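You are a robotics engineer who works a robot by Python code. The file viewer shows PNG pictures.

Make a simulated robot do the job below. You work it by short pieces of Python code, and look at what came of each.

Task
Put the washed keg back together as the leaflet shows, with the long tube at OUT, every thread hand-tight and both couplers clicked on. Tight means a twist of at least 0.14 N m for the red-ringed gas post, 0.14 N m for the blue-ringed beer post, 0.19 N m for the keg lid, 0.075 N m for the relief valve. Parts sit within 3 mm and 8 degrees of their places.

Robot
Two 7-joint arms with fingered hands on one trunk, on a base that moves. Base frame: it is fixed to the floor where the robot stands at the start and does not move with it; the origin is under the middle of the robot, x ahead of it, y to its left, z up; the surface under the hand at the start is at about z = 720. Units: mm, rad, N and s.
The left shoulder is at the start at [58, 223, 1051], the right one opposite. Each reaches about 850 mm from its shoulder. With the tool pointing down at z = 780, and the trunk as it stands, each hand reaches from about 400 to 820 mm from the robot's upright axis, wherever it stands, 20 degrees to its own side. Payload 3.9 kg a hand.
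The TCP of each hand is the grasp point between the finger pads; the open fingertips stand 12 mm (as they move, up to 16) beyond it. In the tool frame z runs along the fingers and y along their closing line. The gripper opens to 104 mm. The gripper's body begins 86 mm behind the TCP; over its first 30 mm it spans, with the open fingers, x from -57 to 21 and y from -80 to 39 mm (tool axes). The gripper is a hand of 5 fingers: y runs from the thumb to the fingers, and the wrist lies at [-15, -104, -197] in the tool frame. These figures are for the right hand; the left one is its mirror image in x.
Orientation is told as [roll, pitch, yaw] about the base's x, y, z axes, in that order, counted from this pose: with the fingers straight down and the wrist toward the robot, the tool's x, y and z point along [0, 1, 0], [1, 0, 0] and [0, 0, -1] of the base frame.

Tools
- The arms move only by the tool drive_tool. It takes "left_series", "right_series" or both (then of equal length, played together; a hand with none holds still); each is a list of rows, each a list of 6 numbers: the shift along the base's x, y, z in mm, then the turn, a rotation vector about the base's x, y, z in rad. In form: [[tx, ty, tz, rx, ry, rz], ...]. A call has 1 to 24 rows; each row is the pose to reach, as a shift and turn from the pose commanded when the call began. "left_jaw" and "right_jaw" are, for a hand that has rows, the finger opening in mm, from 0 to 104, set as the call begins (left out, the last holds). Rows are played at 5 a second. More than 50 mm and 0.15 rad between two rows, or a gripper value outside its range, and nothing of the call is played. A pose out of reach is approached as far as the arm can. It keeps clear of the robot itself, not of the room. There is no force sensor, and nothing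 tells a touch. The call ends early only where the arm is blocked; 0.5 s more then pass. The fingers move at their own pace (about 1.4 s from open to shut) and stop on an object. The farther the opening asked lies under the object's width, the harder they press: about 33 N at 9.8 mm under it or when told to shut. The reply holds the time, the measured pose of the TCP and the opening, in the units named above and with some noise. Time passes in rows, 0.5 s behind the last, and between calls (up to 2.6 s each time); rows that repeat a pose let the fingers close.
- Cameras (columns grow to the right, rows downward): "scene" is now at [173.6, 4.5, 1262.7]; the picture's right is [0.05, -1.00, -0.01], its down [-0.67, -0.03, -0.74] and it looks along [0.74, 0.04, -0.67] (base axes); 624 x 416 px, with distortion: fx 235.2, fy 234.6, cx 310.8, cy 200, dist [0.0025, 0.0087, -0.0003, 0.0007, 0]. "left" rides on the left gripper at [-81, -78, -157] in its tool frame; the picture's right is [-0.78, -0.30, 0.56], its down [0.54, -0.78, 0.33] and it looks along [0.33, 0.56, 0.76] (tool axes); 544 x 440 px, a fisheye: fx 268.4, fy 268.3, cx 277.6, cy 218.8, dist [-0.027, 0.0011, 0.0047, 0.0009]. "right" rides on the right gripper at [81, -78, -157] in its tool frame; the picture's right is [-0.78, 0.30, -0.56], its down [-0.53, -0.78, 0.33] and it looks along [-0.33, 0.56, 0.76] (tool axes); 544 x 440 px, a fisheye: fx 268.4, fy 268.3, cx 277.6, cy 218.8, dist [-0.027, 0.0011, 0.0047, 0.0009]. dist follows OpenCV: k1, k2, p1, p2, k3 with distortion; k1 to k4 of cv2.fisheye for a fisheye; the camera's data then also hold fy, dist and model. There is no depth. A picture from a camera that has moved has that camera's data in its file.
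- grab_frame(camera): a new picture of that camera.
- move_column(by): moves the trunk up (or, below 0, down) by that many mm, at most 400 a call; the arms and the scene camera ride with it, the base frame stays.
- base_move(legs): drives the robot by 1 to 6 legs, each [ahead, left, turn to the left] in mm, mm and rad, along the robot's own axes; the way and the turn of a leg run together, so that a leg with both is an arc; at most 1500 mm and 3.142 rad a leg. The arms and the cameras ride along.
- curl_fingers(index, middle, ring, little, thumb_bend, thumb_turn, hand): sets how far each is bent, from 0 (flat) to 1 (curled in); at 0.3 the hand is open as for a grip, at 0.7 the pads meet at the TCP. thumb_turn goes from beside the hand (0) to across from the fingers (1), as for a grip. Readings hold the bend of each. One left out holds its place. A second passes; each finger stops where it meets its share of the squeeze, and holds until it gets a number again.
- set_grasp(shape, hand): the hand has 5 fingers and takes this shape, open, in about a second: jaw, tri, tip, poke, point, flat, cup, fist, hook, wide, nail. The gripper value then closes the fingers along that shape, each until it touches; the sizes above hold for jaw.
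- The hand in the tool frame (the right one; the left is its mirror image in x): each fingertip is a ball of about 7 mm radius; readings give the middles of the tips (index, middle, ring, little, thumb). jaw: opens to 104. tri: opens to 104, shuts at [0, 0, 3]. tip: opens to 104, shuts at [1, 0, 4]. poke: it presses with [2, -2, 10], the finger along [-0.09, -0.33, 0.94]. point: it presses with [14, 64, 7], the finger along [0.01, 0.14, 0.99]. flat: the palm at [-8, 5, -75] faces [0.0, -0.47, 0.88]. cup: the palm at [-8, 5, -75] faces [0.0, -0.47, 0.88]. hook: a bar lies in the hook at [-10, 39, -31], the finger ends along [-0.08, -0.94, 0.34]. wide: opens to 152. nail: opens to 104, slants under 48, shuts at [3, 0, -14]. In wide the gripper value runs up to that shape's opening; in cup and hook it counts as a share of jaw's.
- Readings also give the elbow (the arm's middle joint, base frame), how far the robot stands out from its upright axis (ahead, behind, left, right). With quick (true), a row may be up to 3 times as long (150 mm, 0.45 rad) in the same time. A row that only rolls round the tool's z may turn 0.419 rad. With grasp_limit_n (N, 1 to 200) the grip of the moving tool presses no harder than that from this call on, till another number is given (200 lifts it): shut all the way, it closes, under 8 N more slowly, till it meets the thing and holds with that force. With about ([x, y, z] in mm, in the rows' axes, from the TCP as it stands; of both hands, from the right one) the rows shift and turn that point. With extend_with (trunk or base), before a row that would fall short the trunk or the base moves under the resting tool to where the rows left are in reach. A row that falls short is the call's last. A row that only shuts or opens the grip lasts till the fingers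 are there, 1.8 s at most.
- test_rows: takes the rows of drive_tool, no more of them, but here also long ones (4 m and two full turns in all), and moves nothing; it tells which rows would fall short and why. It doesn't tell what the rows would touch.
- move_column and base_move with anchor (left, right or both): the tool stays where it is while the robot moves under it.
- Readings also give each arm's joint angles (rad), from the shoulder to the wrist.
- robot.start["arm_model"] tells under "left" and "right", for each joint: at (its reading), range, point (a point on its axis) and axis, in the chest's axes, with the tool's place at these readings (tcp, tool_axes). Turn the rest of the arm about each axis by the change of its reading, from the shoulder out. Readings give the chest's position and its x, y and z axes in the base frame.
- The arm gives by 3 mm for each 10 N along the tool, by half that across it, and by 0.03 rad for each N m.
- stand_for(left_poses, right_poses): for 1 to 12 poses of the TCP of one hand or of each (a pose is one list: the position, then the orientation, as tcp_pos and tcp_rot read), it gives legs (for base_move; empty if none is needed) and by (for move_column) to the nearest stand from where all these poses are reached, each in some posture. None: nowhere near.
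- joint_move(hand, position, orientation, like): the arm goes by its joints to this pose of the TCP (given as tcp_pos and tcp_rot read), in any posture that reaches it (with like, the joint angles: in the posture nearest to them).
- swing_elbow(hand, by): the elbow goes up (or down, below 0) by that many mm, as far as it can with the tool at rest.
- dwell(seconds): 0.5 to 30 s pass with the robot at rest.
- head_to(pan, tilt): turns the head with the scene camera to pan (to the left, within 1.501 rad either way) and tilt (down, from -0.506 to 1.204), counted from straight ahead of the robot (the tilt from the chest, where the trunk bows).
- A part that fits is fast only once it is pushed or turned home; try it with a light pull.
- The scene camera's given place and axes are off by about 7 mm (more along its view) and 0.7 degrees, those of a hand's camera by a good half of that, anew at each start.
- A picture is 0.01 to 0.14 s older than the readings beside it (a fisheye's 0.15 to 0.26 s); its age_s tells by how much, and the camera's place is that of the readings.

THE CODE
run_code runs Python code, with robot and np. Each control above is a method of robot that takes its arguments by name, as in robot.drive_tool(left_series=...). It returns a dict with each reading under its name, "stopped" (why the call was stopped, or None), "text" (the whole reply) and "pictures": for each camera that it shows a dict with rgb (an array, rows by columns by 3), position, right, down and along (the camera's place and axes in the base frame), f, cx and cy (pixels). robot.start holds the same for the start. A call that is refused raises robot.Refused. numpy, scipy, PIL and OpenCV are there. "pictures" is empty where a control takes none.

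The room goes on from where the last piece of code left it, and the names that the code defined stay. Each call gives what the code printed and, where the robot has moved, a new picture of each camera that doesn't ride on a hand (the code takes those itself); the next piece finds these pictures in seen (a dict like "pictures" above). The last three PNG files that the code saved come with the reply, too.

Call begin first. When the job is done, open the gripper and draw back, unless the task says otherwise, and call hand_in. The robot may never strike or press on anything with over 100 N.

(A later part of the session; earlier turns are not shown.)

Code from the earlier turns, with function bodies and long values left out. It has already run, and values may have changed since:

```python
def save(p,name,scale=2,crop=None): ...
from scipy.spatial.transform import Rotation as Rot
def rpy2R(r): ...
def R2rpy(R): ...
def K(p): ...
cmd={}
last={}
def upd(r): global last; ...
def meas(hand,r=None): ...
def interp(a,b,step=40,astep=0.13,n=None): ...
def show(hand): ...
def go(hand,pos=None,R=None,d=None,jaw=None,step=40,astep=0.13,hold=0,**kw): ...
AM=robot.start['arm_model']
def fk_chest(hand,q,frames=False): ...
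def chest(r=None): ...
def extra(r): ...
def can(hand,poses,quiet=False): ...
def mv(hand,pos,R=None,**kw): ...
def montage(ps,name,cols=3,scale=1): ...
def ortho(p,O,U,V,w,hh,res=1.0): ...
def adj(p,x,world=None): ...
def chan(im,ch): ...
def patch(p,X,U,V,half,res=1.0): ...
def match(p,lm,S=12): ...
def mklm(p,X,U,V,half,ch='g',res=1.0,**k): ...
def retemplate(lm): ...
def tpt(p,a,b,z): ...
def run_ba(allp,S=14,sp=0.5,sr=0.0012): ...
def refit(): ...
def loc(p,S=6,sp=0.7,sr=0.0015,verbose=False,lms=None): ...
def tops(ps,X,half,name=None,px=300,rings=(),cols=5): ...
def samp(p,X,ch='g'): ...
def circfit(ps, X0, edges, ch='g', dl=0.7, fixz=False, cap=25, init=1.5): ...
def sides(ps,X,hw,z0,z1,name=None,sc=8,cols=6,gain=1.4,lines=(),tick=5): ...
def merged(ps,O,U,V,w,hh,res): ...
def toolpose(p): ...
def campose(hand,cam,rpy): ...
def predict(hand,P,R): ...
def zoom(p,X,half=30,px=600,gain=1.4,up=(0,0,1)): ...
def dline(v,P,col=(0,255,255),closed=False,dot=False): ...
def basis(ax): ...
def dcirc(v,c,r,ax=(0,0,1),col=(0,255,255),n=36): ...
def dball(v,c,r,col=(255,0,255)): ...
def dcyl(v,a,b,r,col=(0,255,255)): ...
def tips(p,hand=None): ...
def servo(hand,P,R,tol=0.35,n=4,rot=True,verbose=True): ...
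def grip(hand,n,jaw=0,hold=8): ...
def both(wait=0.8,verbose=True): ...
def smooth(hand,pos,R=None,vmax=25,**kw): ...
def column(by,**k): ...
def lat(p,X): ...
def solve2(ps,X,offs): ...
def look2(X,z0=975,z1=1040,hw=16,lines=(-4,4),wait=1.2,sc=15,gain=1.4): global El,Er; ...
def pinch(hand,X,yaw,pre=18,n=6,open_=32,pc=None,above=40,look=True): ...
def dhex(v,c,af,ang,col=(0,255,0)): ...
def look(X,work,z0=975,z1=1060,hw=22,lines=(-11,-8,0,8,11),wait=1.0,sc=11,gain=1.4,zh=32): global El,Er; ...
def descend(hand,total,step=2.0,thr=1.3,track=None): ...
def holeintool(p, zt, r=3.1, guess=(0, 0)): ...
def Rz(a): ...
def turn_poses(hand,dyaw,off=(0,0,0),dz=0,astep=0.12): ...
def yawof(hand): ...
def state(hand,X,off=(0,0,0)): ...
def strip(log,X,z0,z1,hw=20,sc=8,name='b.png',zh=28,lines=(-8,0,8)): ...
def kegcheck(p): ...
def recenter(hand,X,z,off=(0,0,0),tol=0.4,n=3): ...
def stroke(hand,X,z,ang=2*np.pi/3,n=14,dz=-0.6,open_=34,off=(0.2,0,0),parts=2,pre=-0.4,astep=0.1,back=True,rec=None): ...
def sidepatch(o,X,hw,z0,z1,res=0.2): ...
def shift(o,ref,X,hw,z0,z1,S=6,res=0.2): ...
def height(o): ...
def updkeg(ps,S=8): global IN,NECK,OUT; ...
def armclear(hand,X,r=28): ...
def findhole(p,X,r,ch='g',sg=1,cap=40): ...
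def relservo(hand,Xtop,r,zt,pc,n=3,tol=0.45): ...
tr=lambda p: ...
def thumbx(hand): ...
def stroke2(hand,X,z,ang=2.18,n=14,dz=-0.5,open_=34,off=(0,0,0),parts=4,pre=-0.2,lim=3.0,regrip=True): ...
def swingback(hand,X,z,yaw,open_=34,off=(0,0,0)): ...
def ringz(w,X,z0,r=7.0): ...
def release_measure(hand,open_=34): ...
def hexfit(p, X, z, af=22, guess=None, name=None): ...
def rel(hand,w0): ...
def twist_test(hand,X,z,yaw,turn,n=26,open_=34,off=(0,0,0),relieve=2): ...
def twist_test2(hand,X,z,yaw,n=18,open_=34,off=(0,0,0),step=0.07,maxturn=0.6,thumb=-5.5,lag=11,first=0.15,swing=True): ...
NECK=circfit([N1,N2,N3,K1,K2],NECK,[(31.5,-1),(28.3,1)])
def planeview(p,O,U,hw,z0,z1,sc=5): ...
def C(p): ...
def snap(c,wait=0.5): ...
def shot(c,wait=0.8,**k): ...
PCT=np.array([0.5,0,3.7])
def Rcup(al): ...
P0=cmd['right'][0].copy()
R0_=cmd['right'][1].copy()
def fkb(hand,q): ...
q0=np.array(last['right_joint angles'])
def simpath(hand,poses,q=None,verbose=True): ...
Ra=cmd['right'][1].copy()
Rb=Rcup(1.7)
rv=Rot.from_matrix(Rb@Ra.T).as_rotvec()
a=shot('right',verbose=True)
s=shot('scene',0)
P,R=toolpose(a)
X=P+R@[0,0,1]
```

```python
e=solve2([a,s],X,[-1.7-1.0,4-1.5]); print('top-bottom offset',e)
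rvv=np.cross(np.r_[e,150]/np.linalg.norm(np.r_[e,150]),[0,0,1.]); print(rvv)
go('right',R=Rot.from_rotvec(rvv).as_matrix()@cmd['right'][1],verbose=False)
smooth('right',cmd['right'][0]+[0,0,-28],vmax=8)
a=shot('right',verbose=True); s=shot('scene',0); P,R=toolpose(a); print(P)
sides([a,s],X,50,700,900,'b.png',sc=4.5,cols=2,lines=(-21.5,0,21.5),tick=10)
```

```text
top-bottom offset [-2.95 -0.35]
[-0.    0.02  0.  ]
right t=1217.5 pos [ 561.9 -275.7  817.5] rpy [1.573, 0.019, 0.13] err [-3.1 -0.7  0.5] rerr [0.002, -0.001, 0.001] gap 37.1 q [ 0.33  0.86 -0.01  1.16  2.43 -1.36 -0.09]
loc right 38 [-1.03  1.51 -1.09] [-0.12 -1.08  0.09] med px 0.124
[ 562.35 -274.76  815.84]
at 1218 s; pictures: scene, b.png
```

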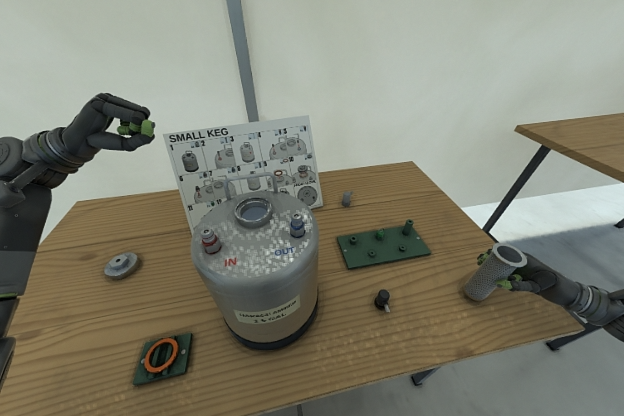

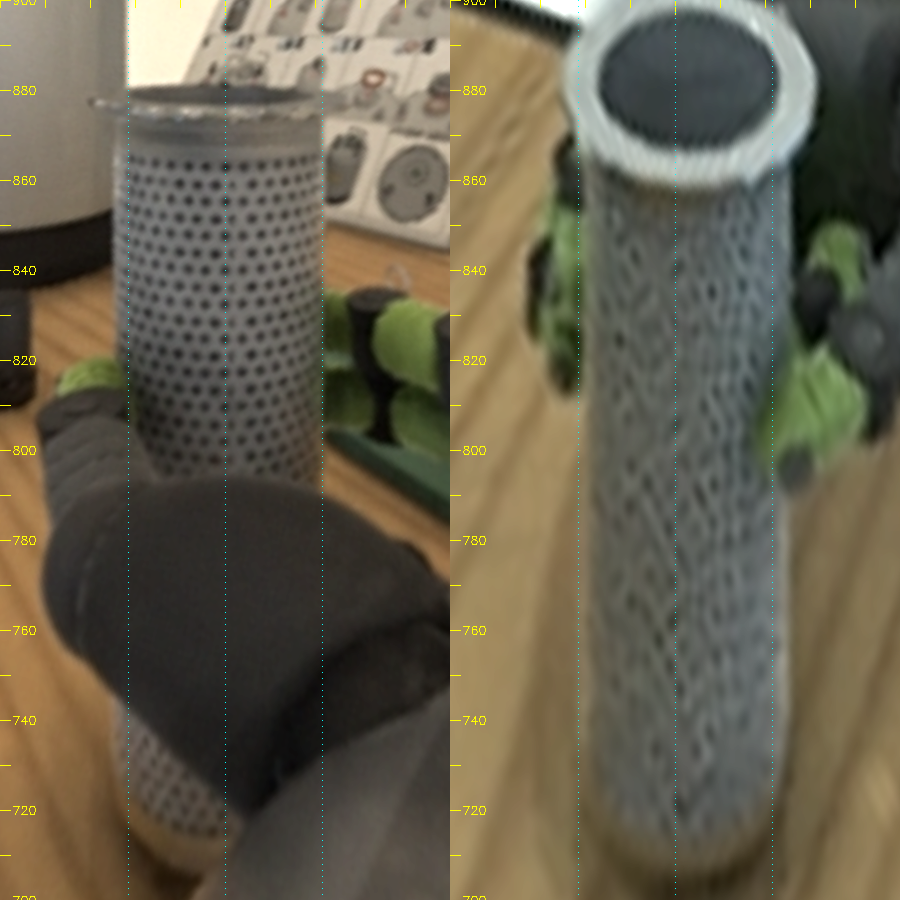

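```python
p=descend('right',5.5,step=1.5,thr=0.9,track=lambda p: str(p['read']['right_fingertips'][4])+str(p['read']['right_fingertips'][0])+' nlm %d'%p['nlm'])
a=p; s=shot('scene',0)
sides([a,s],X,50,700,900,'b.png',sc=4.5,cols=2,lines=(-21.5,0,21.5),tick=10)
```

```text
down 1.5 tool [ 562.38 -275.36  814.95] lag [-0.14 -0.63  0.66] read 0.6 [0.4, -28.0, 2.6][8.5, 24.7, 3.6] nlm 38
down 3.0 tool [ 562.49 -275.31  813.46] lag [-0.03 -0.58  0.66] read 0.3 [0.4, -28.0, 2.6][8.5, 24.7, 3.6] nlm 38
down 4.5 tool [ 562.06 -274.77  811.91] lag [-0.46 -0.04  0.62] read 0.6 [0.4, -28.0, 2.6][8.5, 24.7, 3.6] nlm 38
down 5.5 tool [ 563.3  -275.38  811.29] lag [ 0.78 -0.64  1.  ] read 0.9 [0.4, -28.0, 2.6][8.5, 24.7, 3.6] nlm 39
contact
at 1223 s; pictures: scene, b.png
```

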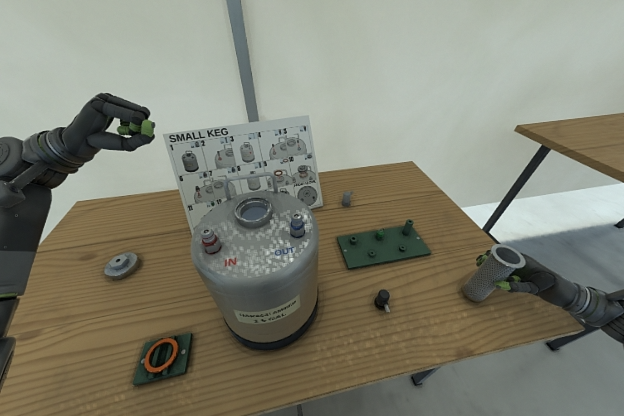

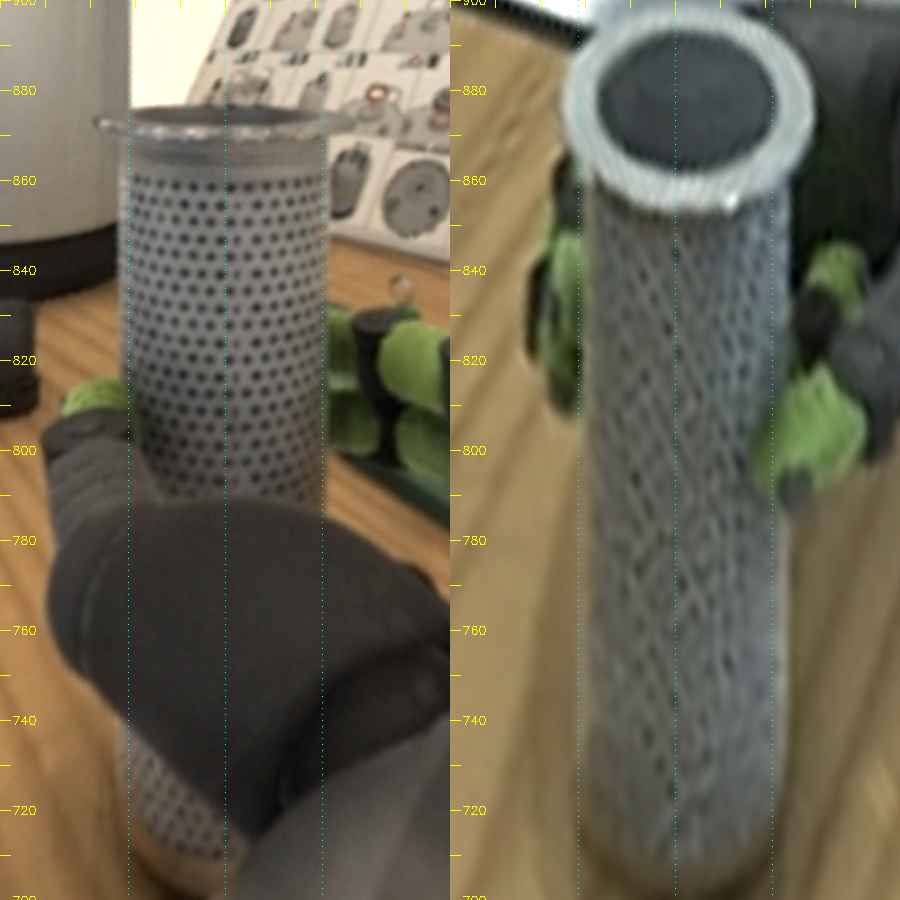

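```python
go('right',jaw=41,hold=4); go('right',jaw=50,hold=3); go('right',jaw=84,hold=4)
a=shot('right'); s=shot('scene',0)
sides([a,s],X,50,700,900,'b.png',sc=4.5,cols=2,lines=(-21.5,0,21.5),tick=10)
zt=cmd['right'][1][:,2]
smooth('right',cmd['right'][0]-zt*55,vmax=12)
```

```text
right t=1224.5 pos [ 563.6 -276.2  812.5] rpy [1.573, 0.019, 0.13] err [-1.4 -1.2  1. ] rerr [0.002, -0.001, 0.001] gap 41.2 q [ 0.34  0.85 -0.01  1.14  2.43 -1.37 -0.1 ]
right t=1225.7 pos [ 563.6 -276.2  812.6] rpy [1.573, 0.019, 0.13] err [-1.4 -1.2  1.1] rerr [0.002, -0.001, 0.001] gap 49.8 q [ 0.34  0.85 -0.01  1.14  2.43 -1.37 -0.1 ]
right t=1227.5 pos [ 563.6 -276.2  812.6] rpy [1.573, 0.019, 0.13] err [-1.4 -1.2  1.1] rerr [0.002, -0.001, 0.001] gap 82.2 q [ 0.34  0.85 -0.01  1.14  2.43 -1.37 -0.1 ]
right t=1230.4 pos [ 570.  -330.8  812.2] rpy [1.573, 0.019, 0.13] err [-2.09 -1.26  0.71] rerr [0.002, -0.001, 0.001] gap 82.2 q [ 0.52  0.86 -0.05  0.84  2.39 -1.56 -0.16]
at 1230 s; pictures: scene, b.png
```

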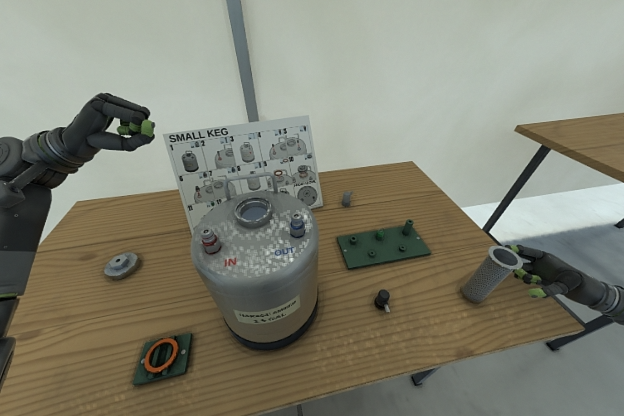

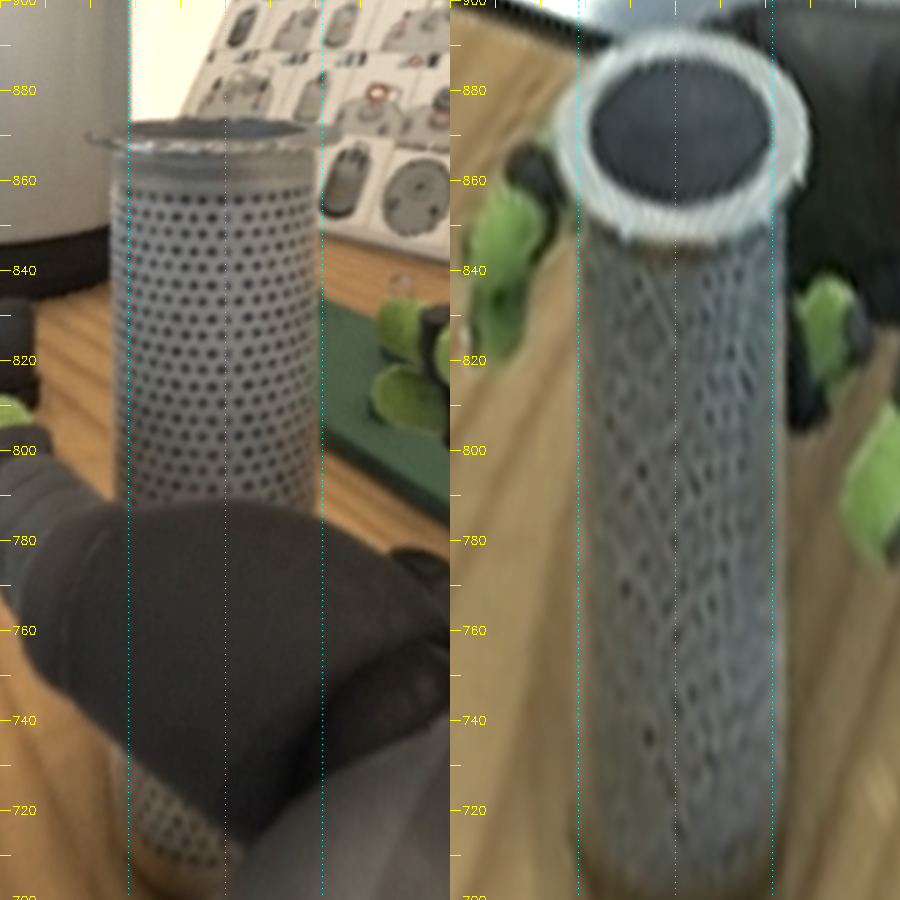

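```python
smooth('right',[566,-325,950],vmax=25)
smooth('right',[562,-276,950],[0,0,1.35])
a=shot('right',verbose=True); s=shot('scene',0)
FT=circfit([a,s],[561.5,-274.5,871],[(20.0,1)],init=1.0)
FT1=findhole(a,[561.5,-274.5,870.8],20.0)
print(FT1)
tops([a,s],FT,45,'b.png',px=600,rings=(20,27.9),cols=2); save(a,'a.png',2)
```

```text
right t=1233.0 pos [ 564.4 -326.5  951.5] rpy [1.573, 0.019, 0.13] err [-1.6 -1.5  1.5] rerr [0.002, -0.001, 0.001] gap 82.2 q [ 0.43  1.02  0.12  1.22  2.46 -1.42  0.18]
right t=1240.4 pos [ 560.3 -276.7  951.3] rpy [0.001, 0.0, 1.348] err [-1.7 -0.7  1.3] rerr [0.0, 0.001, -0.002] gap 82.2 q [ 1.17  1.05 -0.42  1.52  1.81 -1.83 -0.88]
loc right 55 [-0.19  2.45  0.18] [ 2.05  0.66 -0.8 ] med px 0.061
circ [ 561.13 -271.23  873.93   20.13] score 0.807
[ 562.81 -270.26  870.8 ]
at 1241 s; pictures: scene, b.png, a.png
```

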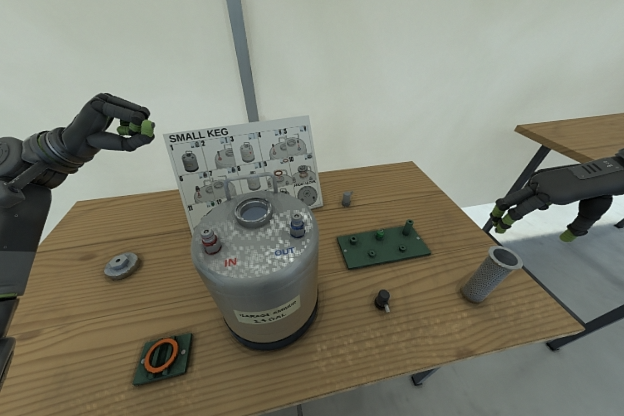

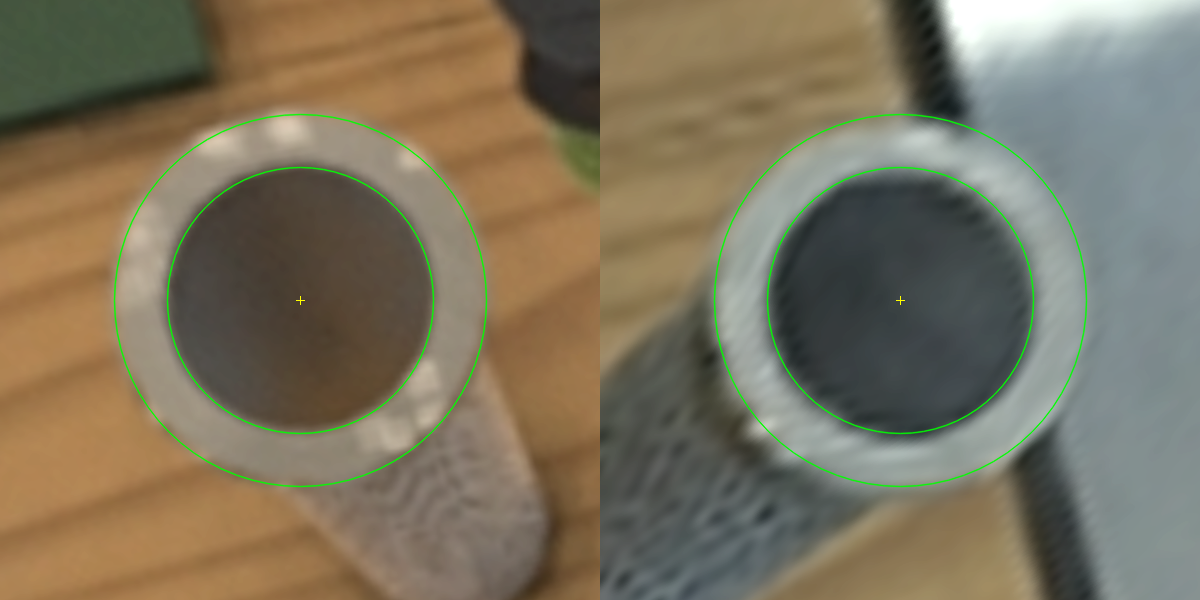

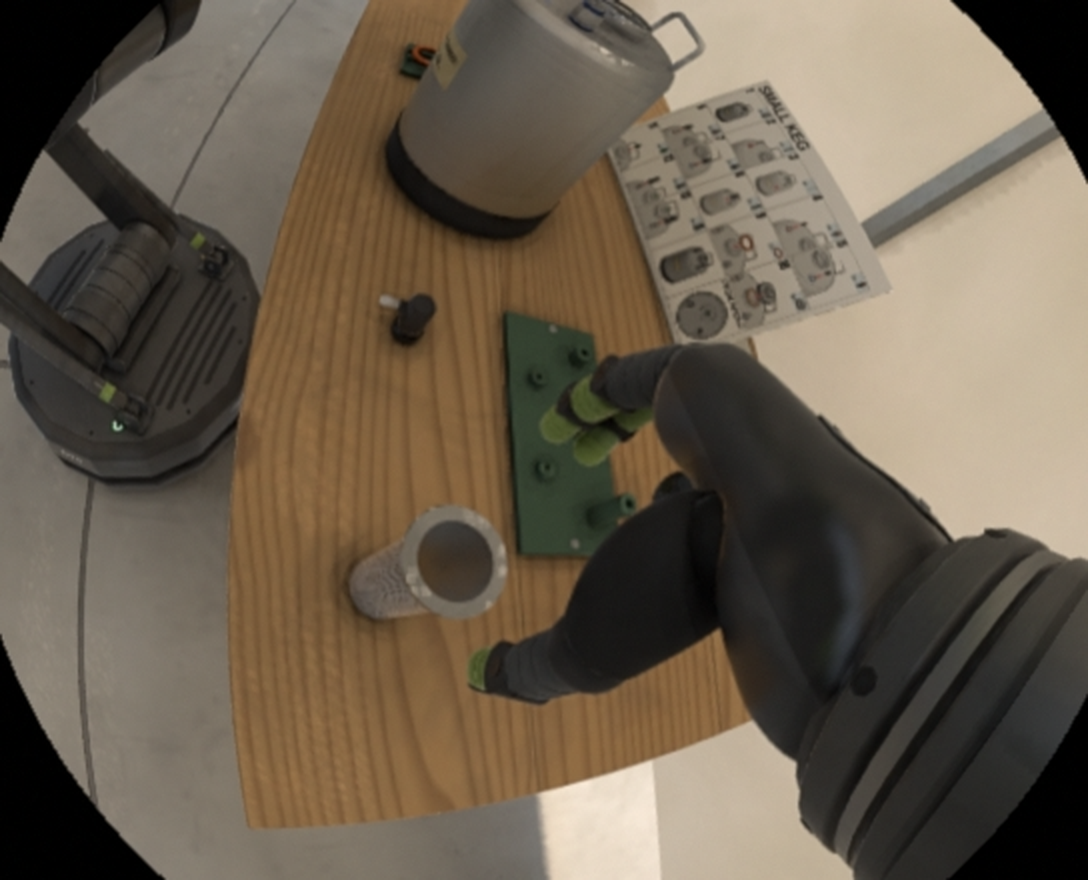

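```python
upd(robot.swing_elbow(hand='right',by=80)); show('right'); print(last['right_elbow'])
Rg=rpy2R([0,0,1.35]); Pg=FT+[0,0,-10]-Rg@PCT
mv('right',Pg+[0,0,30],Rg,jaw=76,step=15,verbose=False)
a=servo('right',Pg+[0,0,30],Rg,tol=0.6,n=2,rot=False)
print('flange in tool',holeintool(a,30+3.7-10,20.0))
go('right',d=[0,0,-30],step=8)
a=servo('right',Pg,Rg,tol=0.6,n=2,rot=False)
print('flange in tool',holeintool(a,3.7-10,20.0))
go('right',jaw=62,hold=3)
a=shot('right'); s=shot('scene',0)
montage([zoom(a,FT,55,700),zoom(s,FT,55,700)],'b.png',2); print(last['right_fingertips'])
print(can('right',[(Pg+[0,0,150],Rg),([580,-100,1165],Rg),([551,212,1165],Rg),([551,212,1005],Rg)]))
```

```text
right t=1243.0 pos [ 560.  -277.   951.3] rpy [0.001, 0.0, 1.348] err [-2.  -1.   1.3] rerr [0.0, 0.001, -0.002] gap 82.2 q [ 1.7   1.25 -1.24  1.52  2.11 -1.54 -1.  ]
[265.7, -439.0, 1060.7]
servo 0 nlm 53 e [ 0.56 -0.95 -1.22] er [-1.51 -1.93  4.68]
servo 1 nlm 53 e [ 0.24  0.43 -0.11] er [-1.24 -2.04  4.26]
flange in tool [ 0.01  0.63 23.7 ]
right t=1247.2 pos [ 561.2 -273.4  866.9] rpy [0.002, 0.002, 1.348] err [-0.98 -1.1   0.48] rerr [-0.002, 0.002, -0.002] gap 76.2 q [ 1.52  1.28 -1.27  1.58  2.08 -1.35 -1.1 ]
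servo 0 nlm 53 e [ 0.47 -0.26  0.32] er [-2.07 -1.25  4.08]
servo 1 nlm 53 e [-0.51  0.17 -0.05] er [-1.99 -1.08  3.42]
flange in tool [ 0.92  0.02 -6.3 ]
right t=1250.1 pos [ 561.7 -272.9  867.4] rpy [0.001, 0.0, 1.348] err [-0.95 -0.35  0.66] rerr [0.0, 0.001, -0.002] gap 61.6 q [ 1.52  1.28 -1.27  1.57  2.08 -1.36 -1.1 ]
[[9.1, 37.1, 4.0], [-8.4, 37.3, 4.0], [-25.4, -7.1, -55.0], [-37.1, -7.7, -61.8], [-0.2, -38.9, 2.7]]
True
at 1251 s; pictures: scene, b.png
```

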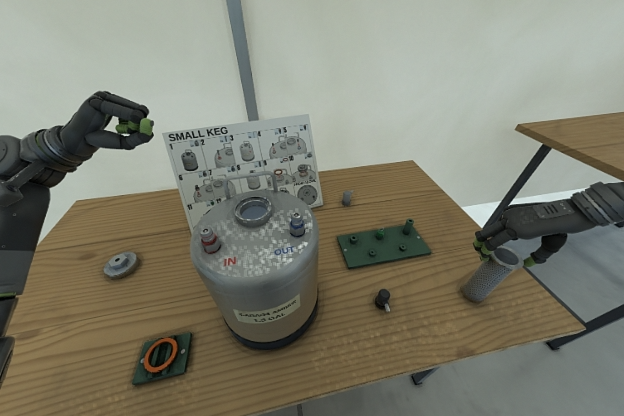

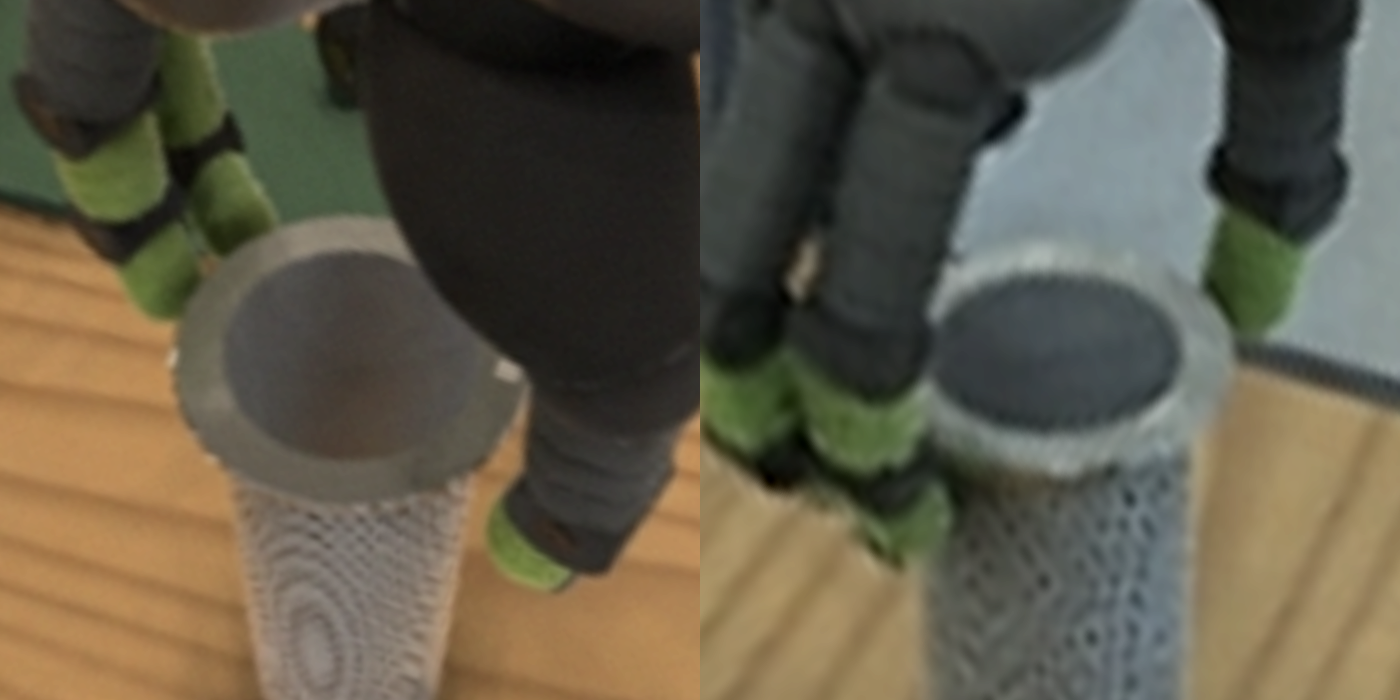

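```python
grip('right',12,hold=6)
a=shot('right',0.5); s=shot('scene',0); print('flange in tool',holeintool(a,3.7-10,20.0))
go('right',d=[0,0,15],step=5)
ps=[a,s]
for i in range(2):
    b=shot('right',0.5 if i==0 else 5); s2=shot('scene',0); print('flange in tool',holeintool(b,3.7-10,20.0),last['right_finger_gap'],last['right_fingertips']); ps+=[b,s2]
sides(ps,FT,45,715,915,'b.png',sc=3.6,cols=6,lines=(-21.5,0,21.5),tick=10)
montage([zoom(b,FT+[0,0,15],55,700),zoom(s2,FT+[0,0,15],55,700)],'a.png',2)
```

```text
gap 37.5 [[9.1, 24.3, 3.8], [-9.0, 25.9, 3.9], [-25.2, -6.4, -62.5], [-35.7, -7.4, -68.9], [0.6, -28.0, 3.1]] [0.57, 0.56, 1.0, 1.0, 0.55, 1.0]
flange in tool [-0.03 -1.52 -6.3 ]
right t=1254.7 pos [ 561.4 -273.   882.4] rpy [0.001, 0.0, 1.348] err [-1.25 -0.45  0.66] rerr [0.0, 0.001, -0.002] gap 37.9 q [ 1.58  1.28 -1.31  1.57  2.09 -1.38 -1.09]
flange in tool [-0.15 -1.58 -6.3 ] 37.9 [[9.1, 24.3, 3.8], [-9.0, 25.9, 3.9], [-24.7, -4.8, -66.0], [-37.0, -4.8, -71.5], [0.6, -28.0, 3.1]]
flange in tool [-0.23 -1.84 -6.3 ] 38.2 [[8.0, 23.6, 4.0], [-8.8, 25.1, 4.4], [-24.7, -4.8, -66.0], [-37.0, -4.8, -71.5], [0.6, -28.0, 3.1]]
at 1260 s; pictures: scene, b.png, a.png
```

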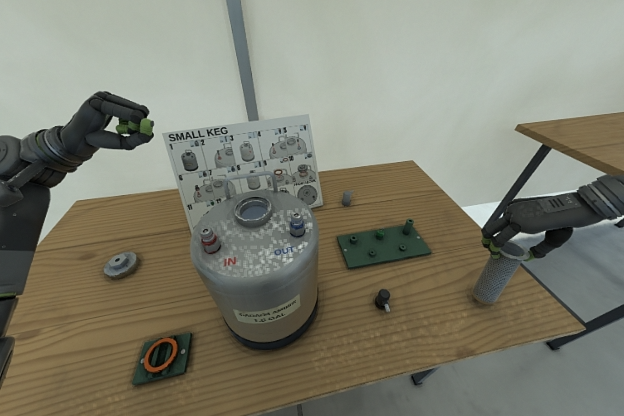

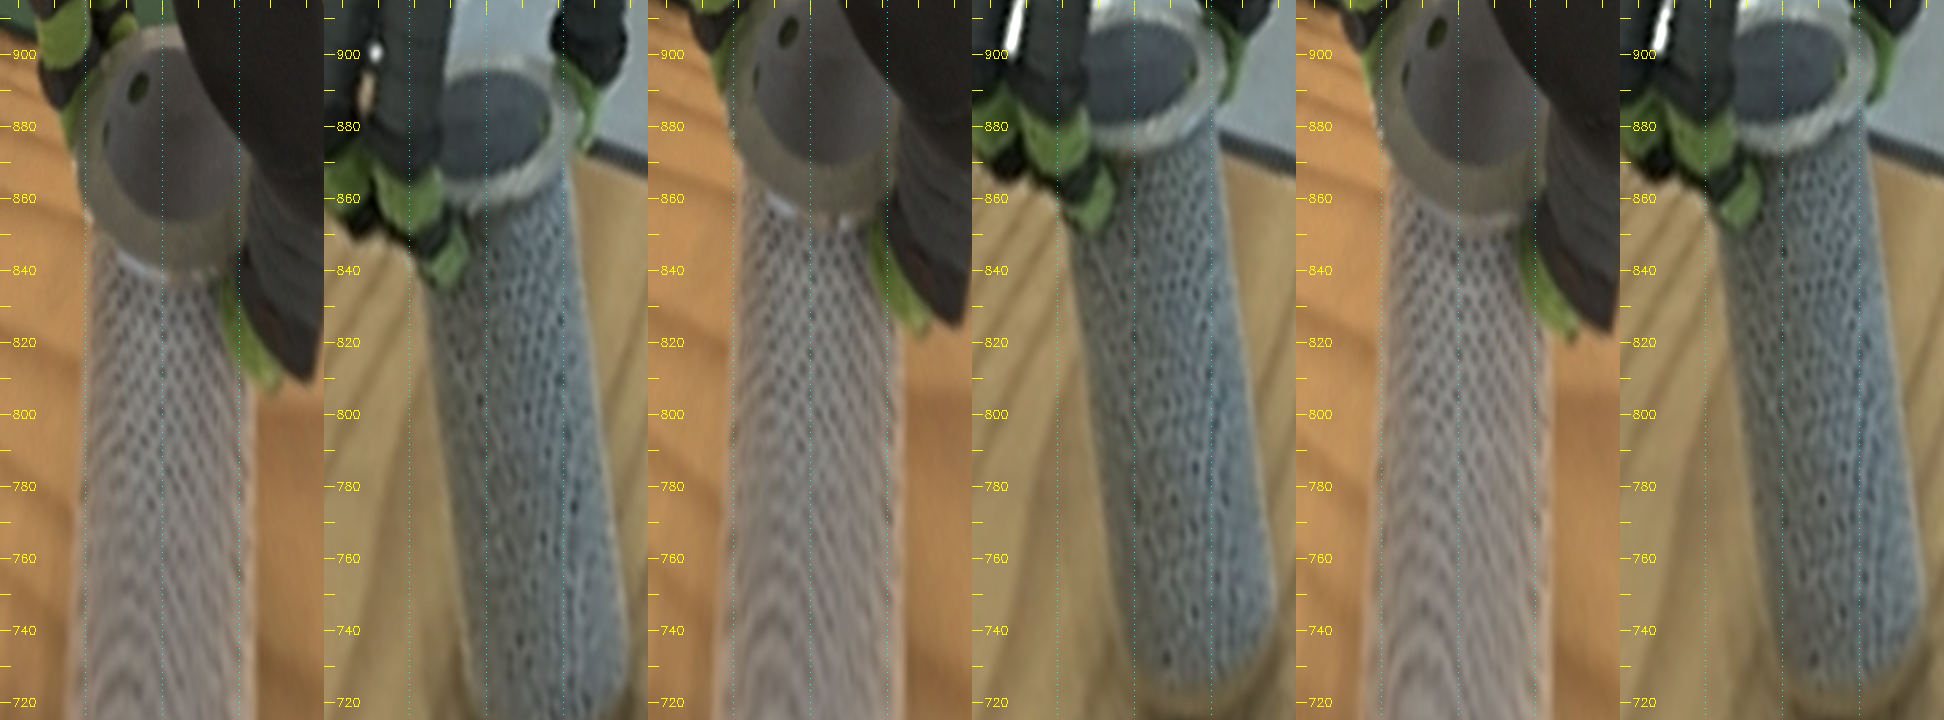

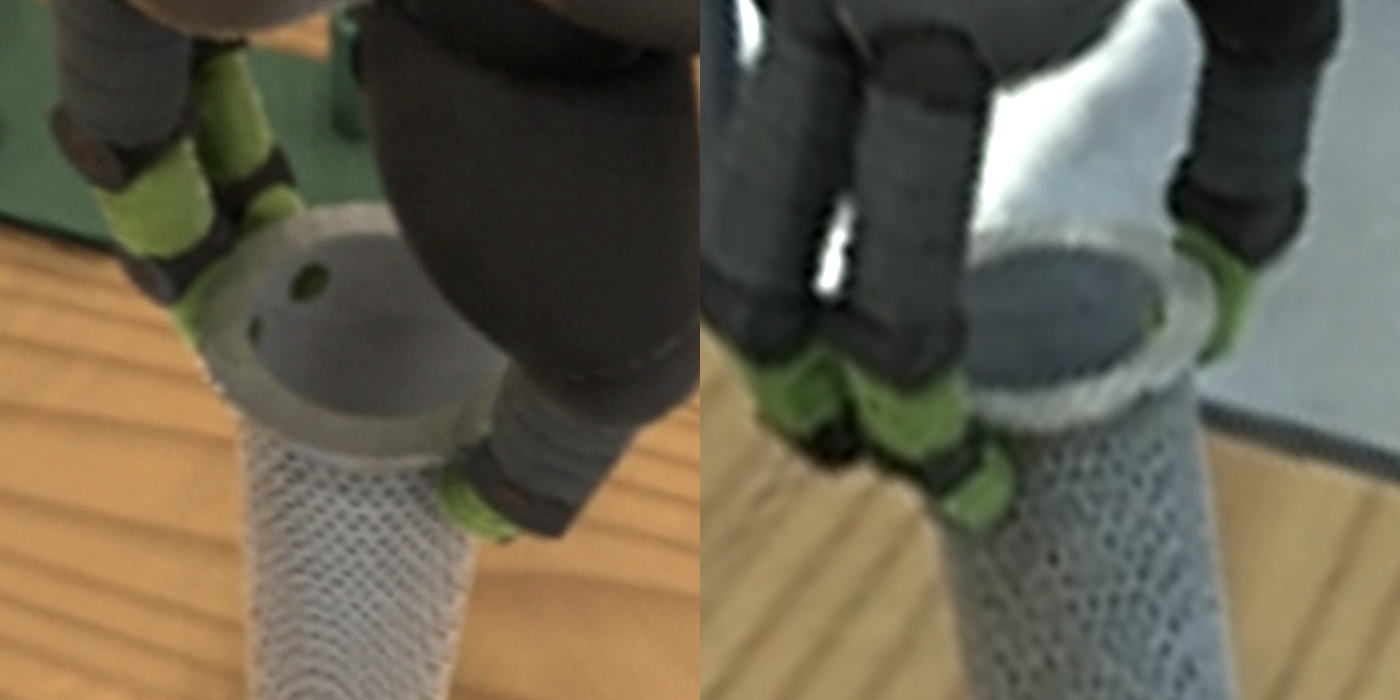

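```python
e=solve2([b,s2],FT,[3-0,2-19]); print('top-bottom',e)
def plumb(hand,e,L=150):
    v=np.r_[e,L]; v=v/np.linalg.norm(v); c=np.cross(v,[0,0,1.]); rv=c/np.linalg.norm(c)*np.arcsin(np.linalg.norm(c))
    return Rot.from_rotvec(rv).as_matrix()@cmd[hand][1]
Rn=plumb('right',e); print(R2rpy(Rn))
smooth('right',cmd['right'][0]+[0,0,25],Rn,vmax=12)
b=shot('right',0.5); s2=shot('scene',0)
sides([b,s2],FT,45,740,940,'b.png',sc=4,cols=2,lines=(-21.5,0,21.5),tick=10)
print(can('right',[([561,-272,1050],Rn),([570,-100,1175],Rn),([551,212,1175],Rn),([551,212,1005],Rn)]))
```

```text
top-bottom [16.28  6.94]
[-0.1  -0.07  1.35]
right t=1261.4 pos [ 562.4 -273.4  907.3] rpy [-0.091, -0.072, 1.351] err [-0.25 -0.85  0.56] rerr [0.004, 0.004, -0.002] gap 38.4 q [ 1.58  1.34 -1.26  1.62  2.14 -1.32 -1.13]
True
at 1262 s; pictures: scene, b.png
```

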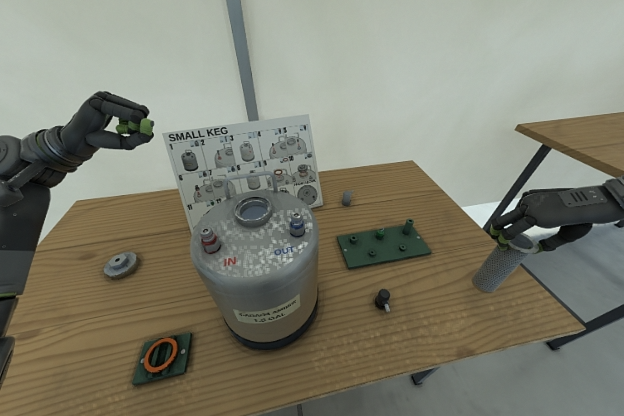

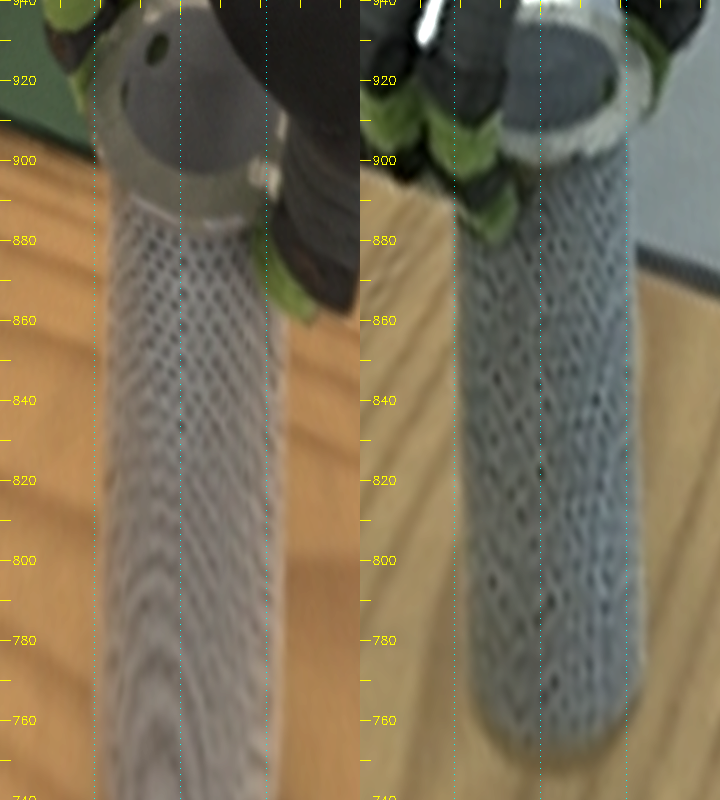

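```python
def chk(hand='right',lo=33,hi=46):
    g=last[hand+'_finger_gap']; print('  ',g,[last[hand+'_fingertips'][i] for i in (0,1,4)]); assert lo<g<hi
smooth('right',[575,-150,965],vmax=22); chk()
smooth('right',[575,30,985],vmax=22); chk()
smooth('right',[570,40,1178],vmax=22); chk()
b=shot('right',0.5); print(holeintool(b,3.7-10,20.0))
smooth('right',[NECK[0],NECK[1],1178],vmax=20); chk()
smooth('right',[NECK[0],NECK[1],1155],vmax=12); chk()
El,Er=both(0.6); s=shot('scene',0)
sides([El,s,Er],NECK,45,970,1180,'b.png',sc=4.4,cols=3,lines=(-21.5,0,21.5),tick=10)
```

```text
right t=1264.6 pos [ 573.8 -150.2  966.7] rpy [-0.097, -0.07, 1.355] err [-1.2 -0.2  1.7] rerr [0.001, -0.002, 0.002] gap 38.3 q [ 1.68  1.13 -1.2   1.77  2.01 -1.28 -0.73]
   38.3 [[8.0, 23.6, 4.0], [-8.8, 25.1, 4.4], [-1.7, -27.7, 2.4]]
right t=1268.1 pos [573.8  30.2 985.3] rpy [-0.097, -0.068, 1.353] err [-1.2  0.2  0.3] rerr [-0.001, -0.001, -0.0] gap 38.3 q [ 1.81  0.73 -1.3   1.83  1.79 -1.15 -0.26]
   38.3 [[8.0, 23.6, 4.0], [-8.8, 25.1, 4.4], [-1.7, -27.7, 2.4]]
right t=1271.4 pos [ 568.9   39.4 1178.5] rpy [-0.095, -0.068, 1.355] err [-1.1 -0.6  0.5] rerr [-0.0, 0.001, 0.002] gap 38.9 q [ 2.13  0.52 -1.16  1.43  2.   -1.48 -0.26]
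   38.9 [[9.2, 23.4, 3.1], [-8.6, 25.7, 2.6], [-0.2, -28.8, 3.2]]
[-0.04 -2.04 -6.45]
right t=1275.3 pos [ 551.2  212.8 1178. ] rpy [-0.095, -0.068, 1.355] err [-0.33  0.51  0.  ] rerr [-0.0, 0.001, 0.002] gap 38.9 q [ 2.25  0.12 -1.26  1.23  1.94 -1.34 -0.09]
   38.9 [[9.2, 23.4, 3.1], [-8.6, 25.7, 2.6], [0.6, -27.8, 3.0]]
right t=1276.7 pos [ 551.5  211.8 1154.6] rpy [-0.095, -0.068, 1.353] err [-0.03 -0.49 -0.4 ] rerr [-0.0, 0.001, -0.0] gap 38.9 q [ 2.21  0.14 -1.27  1.3   1.91 -1.3  -0.06]
   38.9 [[9.2, 23.4, 3.1], [-8.6, 25.7, 2.6], [0.6, -27.8, 3.0]]
loc left 25 [ 0.2  -0.1   0.47] [-3.59  1.54 -0.23] med px 0.069
loc right 21 [-2.32  0.71 -1.34] [ 2.56 -1.04  0.36] med px 0.141
at 1277 s; pictures: scene, b.png
```

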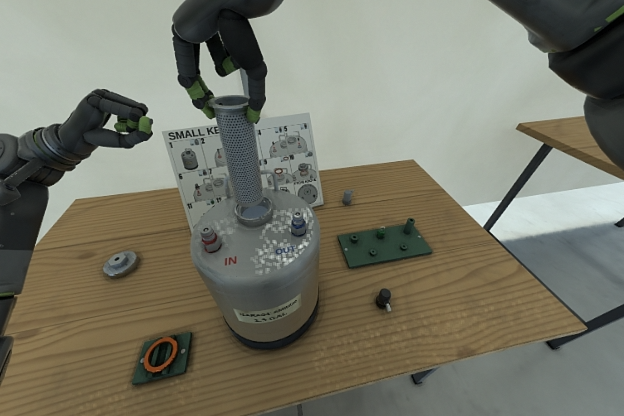

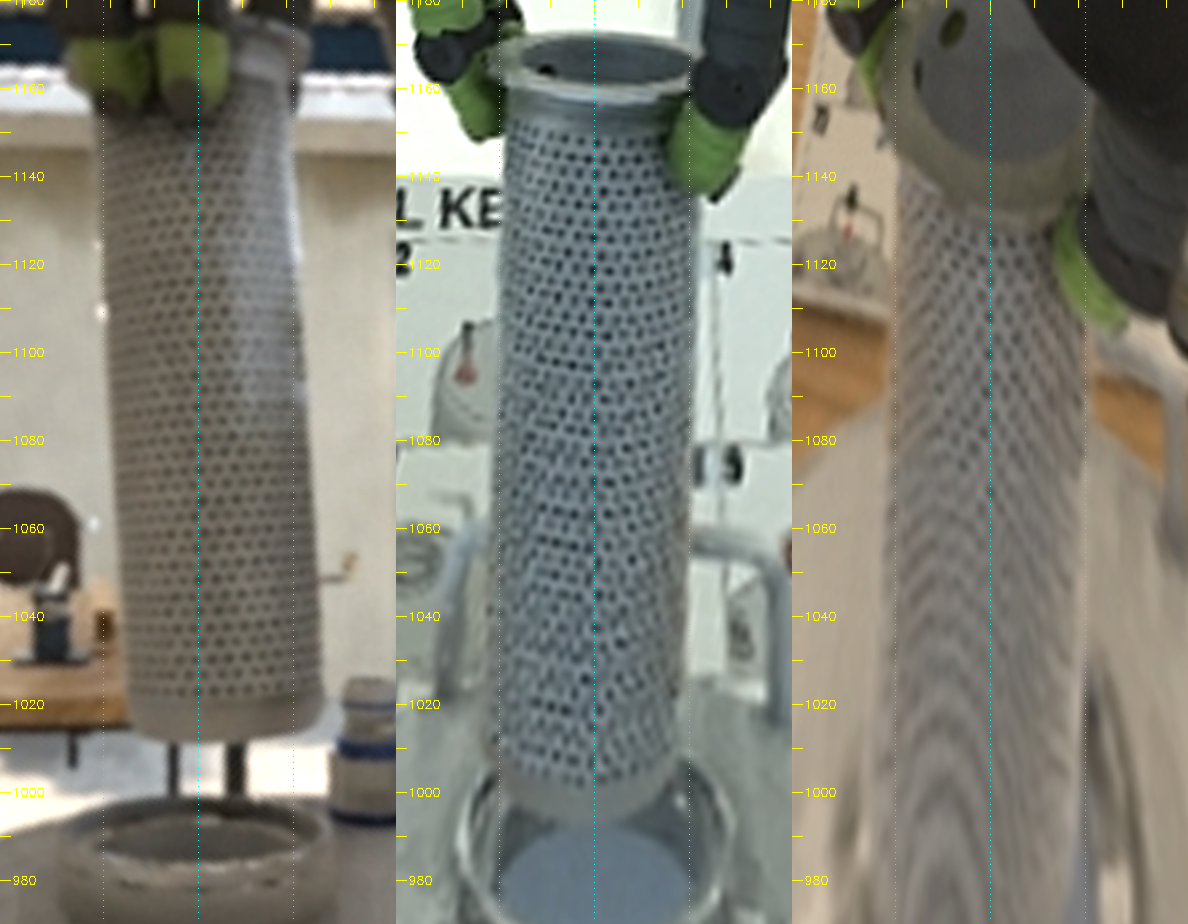

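```python
et=solve2([El,s],NECK,[-0.7,2.0]); eb=solve2([El,s],NECK,[6.3,-2.8]); print(et,eb)
Rn=plumb('right',et-eb,130)
smooth('right',cmd['right'][0]-np.r_[et,0]+[0,0,-12],Rn,vmax=5); chk()
El,Er=both(0.8); s=shot('scene',0)
sides([El,s,Er],NECK,45,970,1170,'b.png',sc=5,cols=3,lines=(-21.5,0,21.5),tick=10)
```

```text
[ 1.01 -1.75] [-6.47  0.44]
right t=1278.5 pos [ 550.1  211.6 1143.5] rpy [-0.151, -0.063, 1.355] err [-0.42 -2.44  0.5 ] rerr [-0.0, 0.004, -0.002] gap 39.1 q [ 2.21  0.16 -1.29  1.37  1.86 -1.27 -0.04]
   39.1 [[9.2, 23.4, 3.1], [-9.0, 24.7, 3.3], [0.6, -27.8, 3.0]]
loc left 25 [ 0.22 -0.14  0.5 ] [-3.43  1.56 -0.2 ] med px 0.071
loc right 21 [-2.05 -0.15 -0.08] [ 1.21 -1.52  1.5 ] med px 0.144
at 1279 s; pictures: scene, b.png
```

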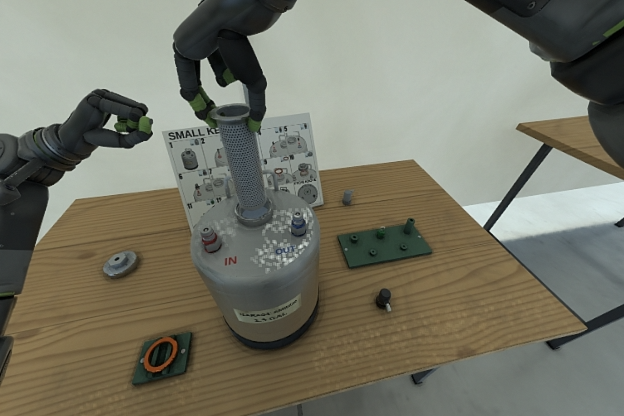

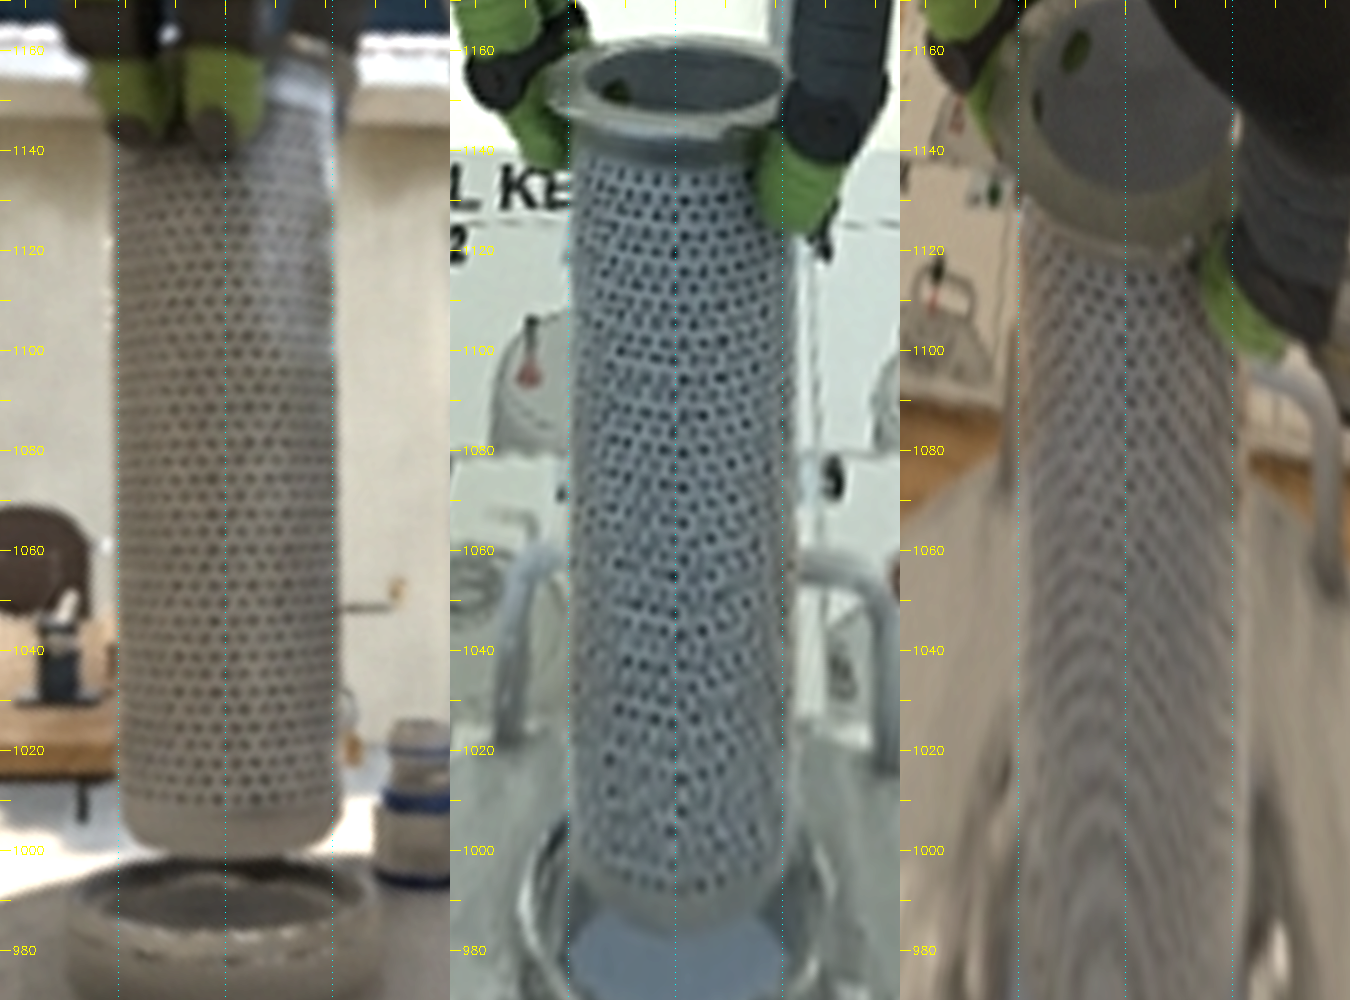

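```python
eb=solve2([El,s],NECK,[0.9,1.2]); print(eb)
go('right',d=np.r_[-eb,-6],step=3); chk()
smooth('right',cmd['right'][0]+[0,0,-14],vmax=4); chk()
El,Er=both(0.6); s=shot('scene',0); print(kegcheck(El),toolpose(Er)[0]-cmd['right'][0])
ims=sides([El,s],NECK,45,970,1150,sc=5,lines=(-21.5,0,21.5),tick=10)
smooth('right',cmd['right'][0]+[0,0,-20],vmax=5); chk()
El,Er=both(0.6); s=shot('scene',0); print(kegcheck(El),toolpose(Er)[0]-cmd['right'][0])
ims+=sides([El,s],NECK,45,970,1150,sc=5,lines=(-21.5,0,21.5),tick=10); montage(ims,'b.png',4)
```

```text
[-0.65 -1.55]
right t=1280.3 pos [ 549.4  214.3 1137.3] rpy [-0.15, -0.061, 1.354] err [-1.77 -1.29  0.3 ] rerr [-0.002, 0.006, -0.003] gap 39.1 q [ 2.19  0.16 -1.31  1.39  1.85 -1.24 -0.03]
   39.1 [[9.2, 23.4, 3.1], [-9.0, 24.7, 3.3], [0.6, -27.8, 3.0]]
right t=1282.1 pos [ 550.9  215.8 1123.4] rpy [-0.153, -0.06, 1.355] err [-0.27  0.21  0.4 ] rerr [-0.004, 0.003, -0.002] gap 38.7 q [ 2.16  0.17 -1.32  1.43  1.83 -1.22 -0.02]
   38.7 [[9.2, 23.4, 3.1], [-9.0, 24.7, 3.3], [0.9, -28.9, 2.4]]
loc left 25 [ 0.24 -0.1   0.46] [-3.58  1.46 -0.36] med px 0.061
loc right 22 [-3.01 -0.85  0.36] [ 2.8  -1.76  2.1 ] med px 0.157
[None, None] [-0.2  -0.89 -0.36]
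right t=1284.6 pos [ 550.9  214.1 1103. ] rpy [-0.153, -0.06, 1.355] err [-0.27 -1.49  0.  ] rerr [-0.004, 0.003, -0.002] gap 38.7 q [ 2.13  0.18 -1.34  1.48  1.79 -1.19  0.  ]
   38.7 [[9.2, 23.4, 3.1], [-9.0, 24.7, 3.3], [0.9, -28.9, 2.4]]
loc left 25 [ 0.23 -0.1   0.59] [-3.41  1.64 -0.32] med px 0.078
loc right 20 [-1.29  1.72 -1.17] [ 1.49 -0.92  2.59] med px 0.11
[None, None] [-0.71 -0.89  0.6 ]
at 1285 s; pictures: scene, b.png
```

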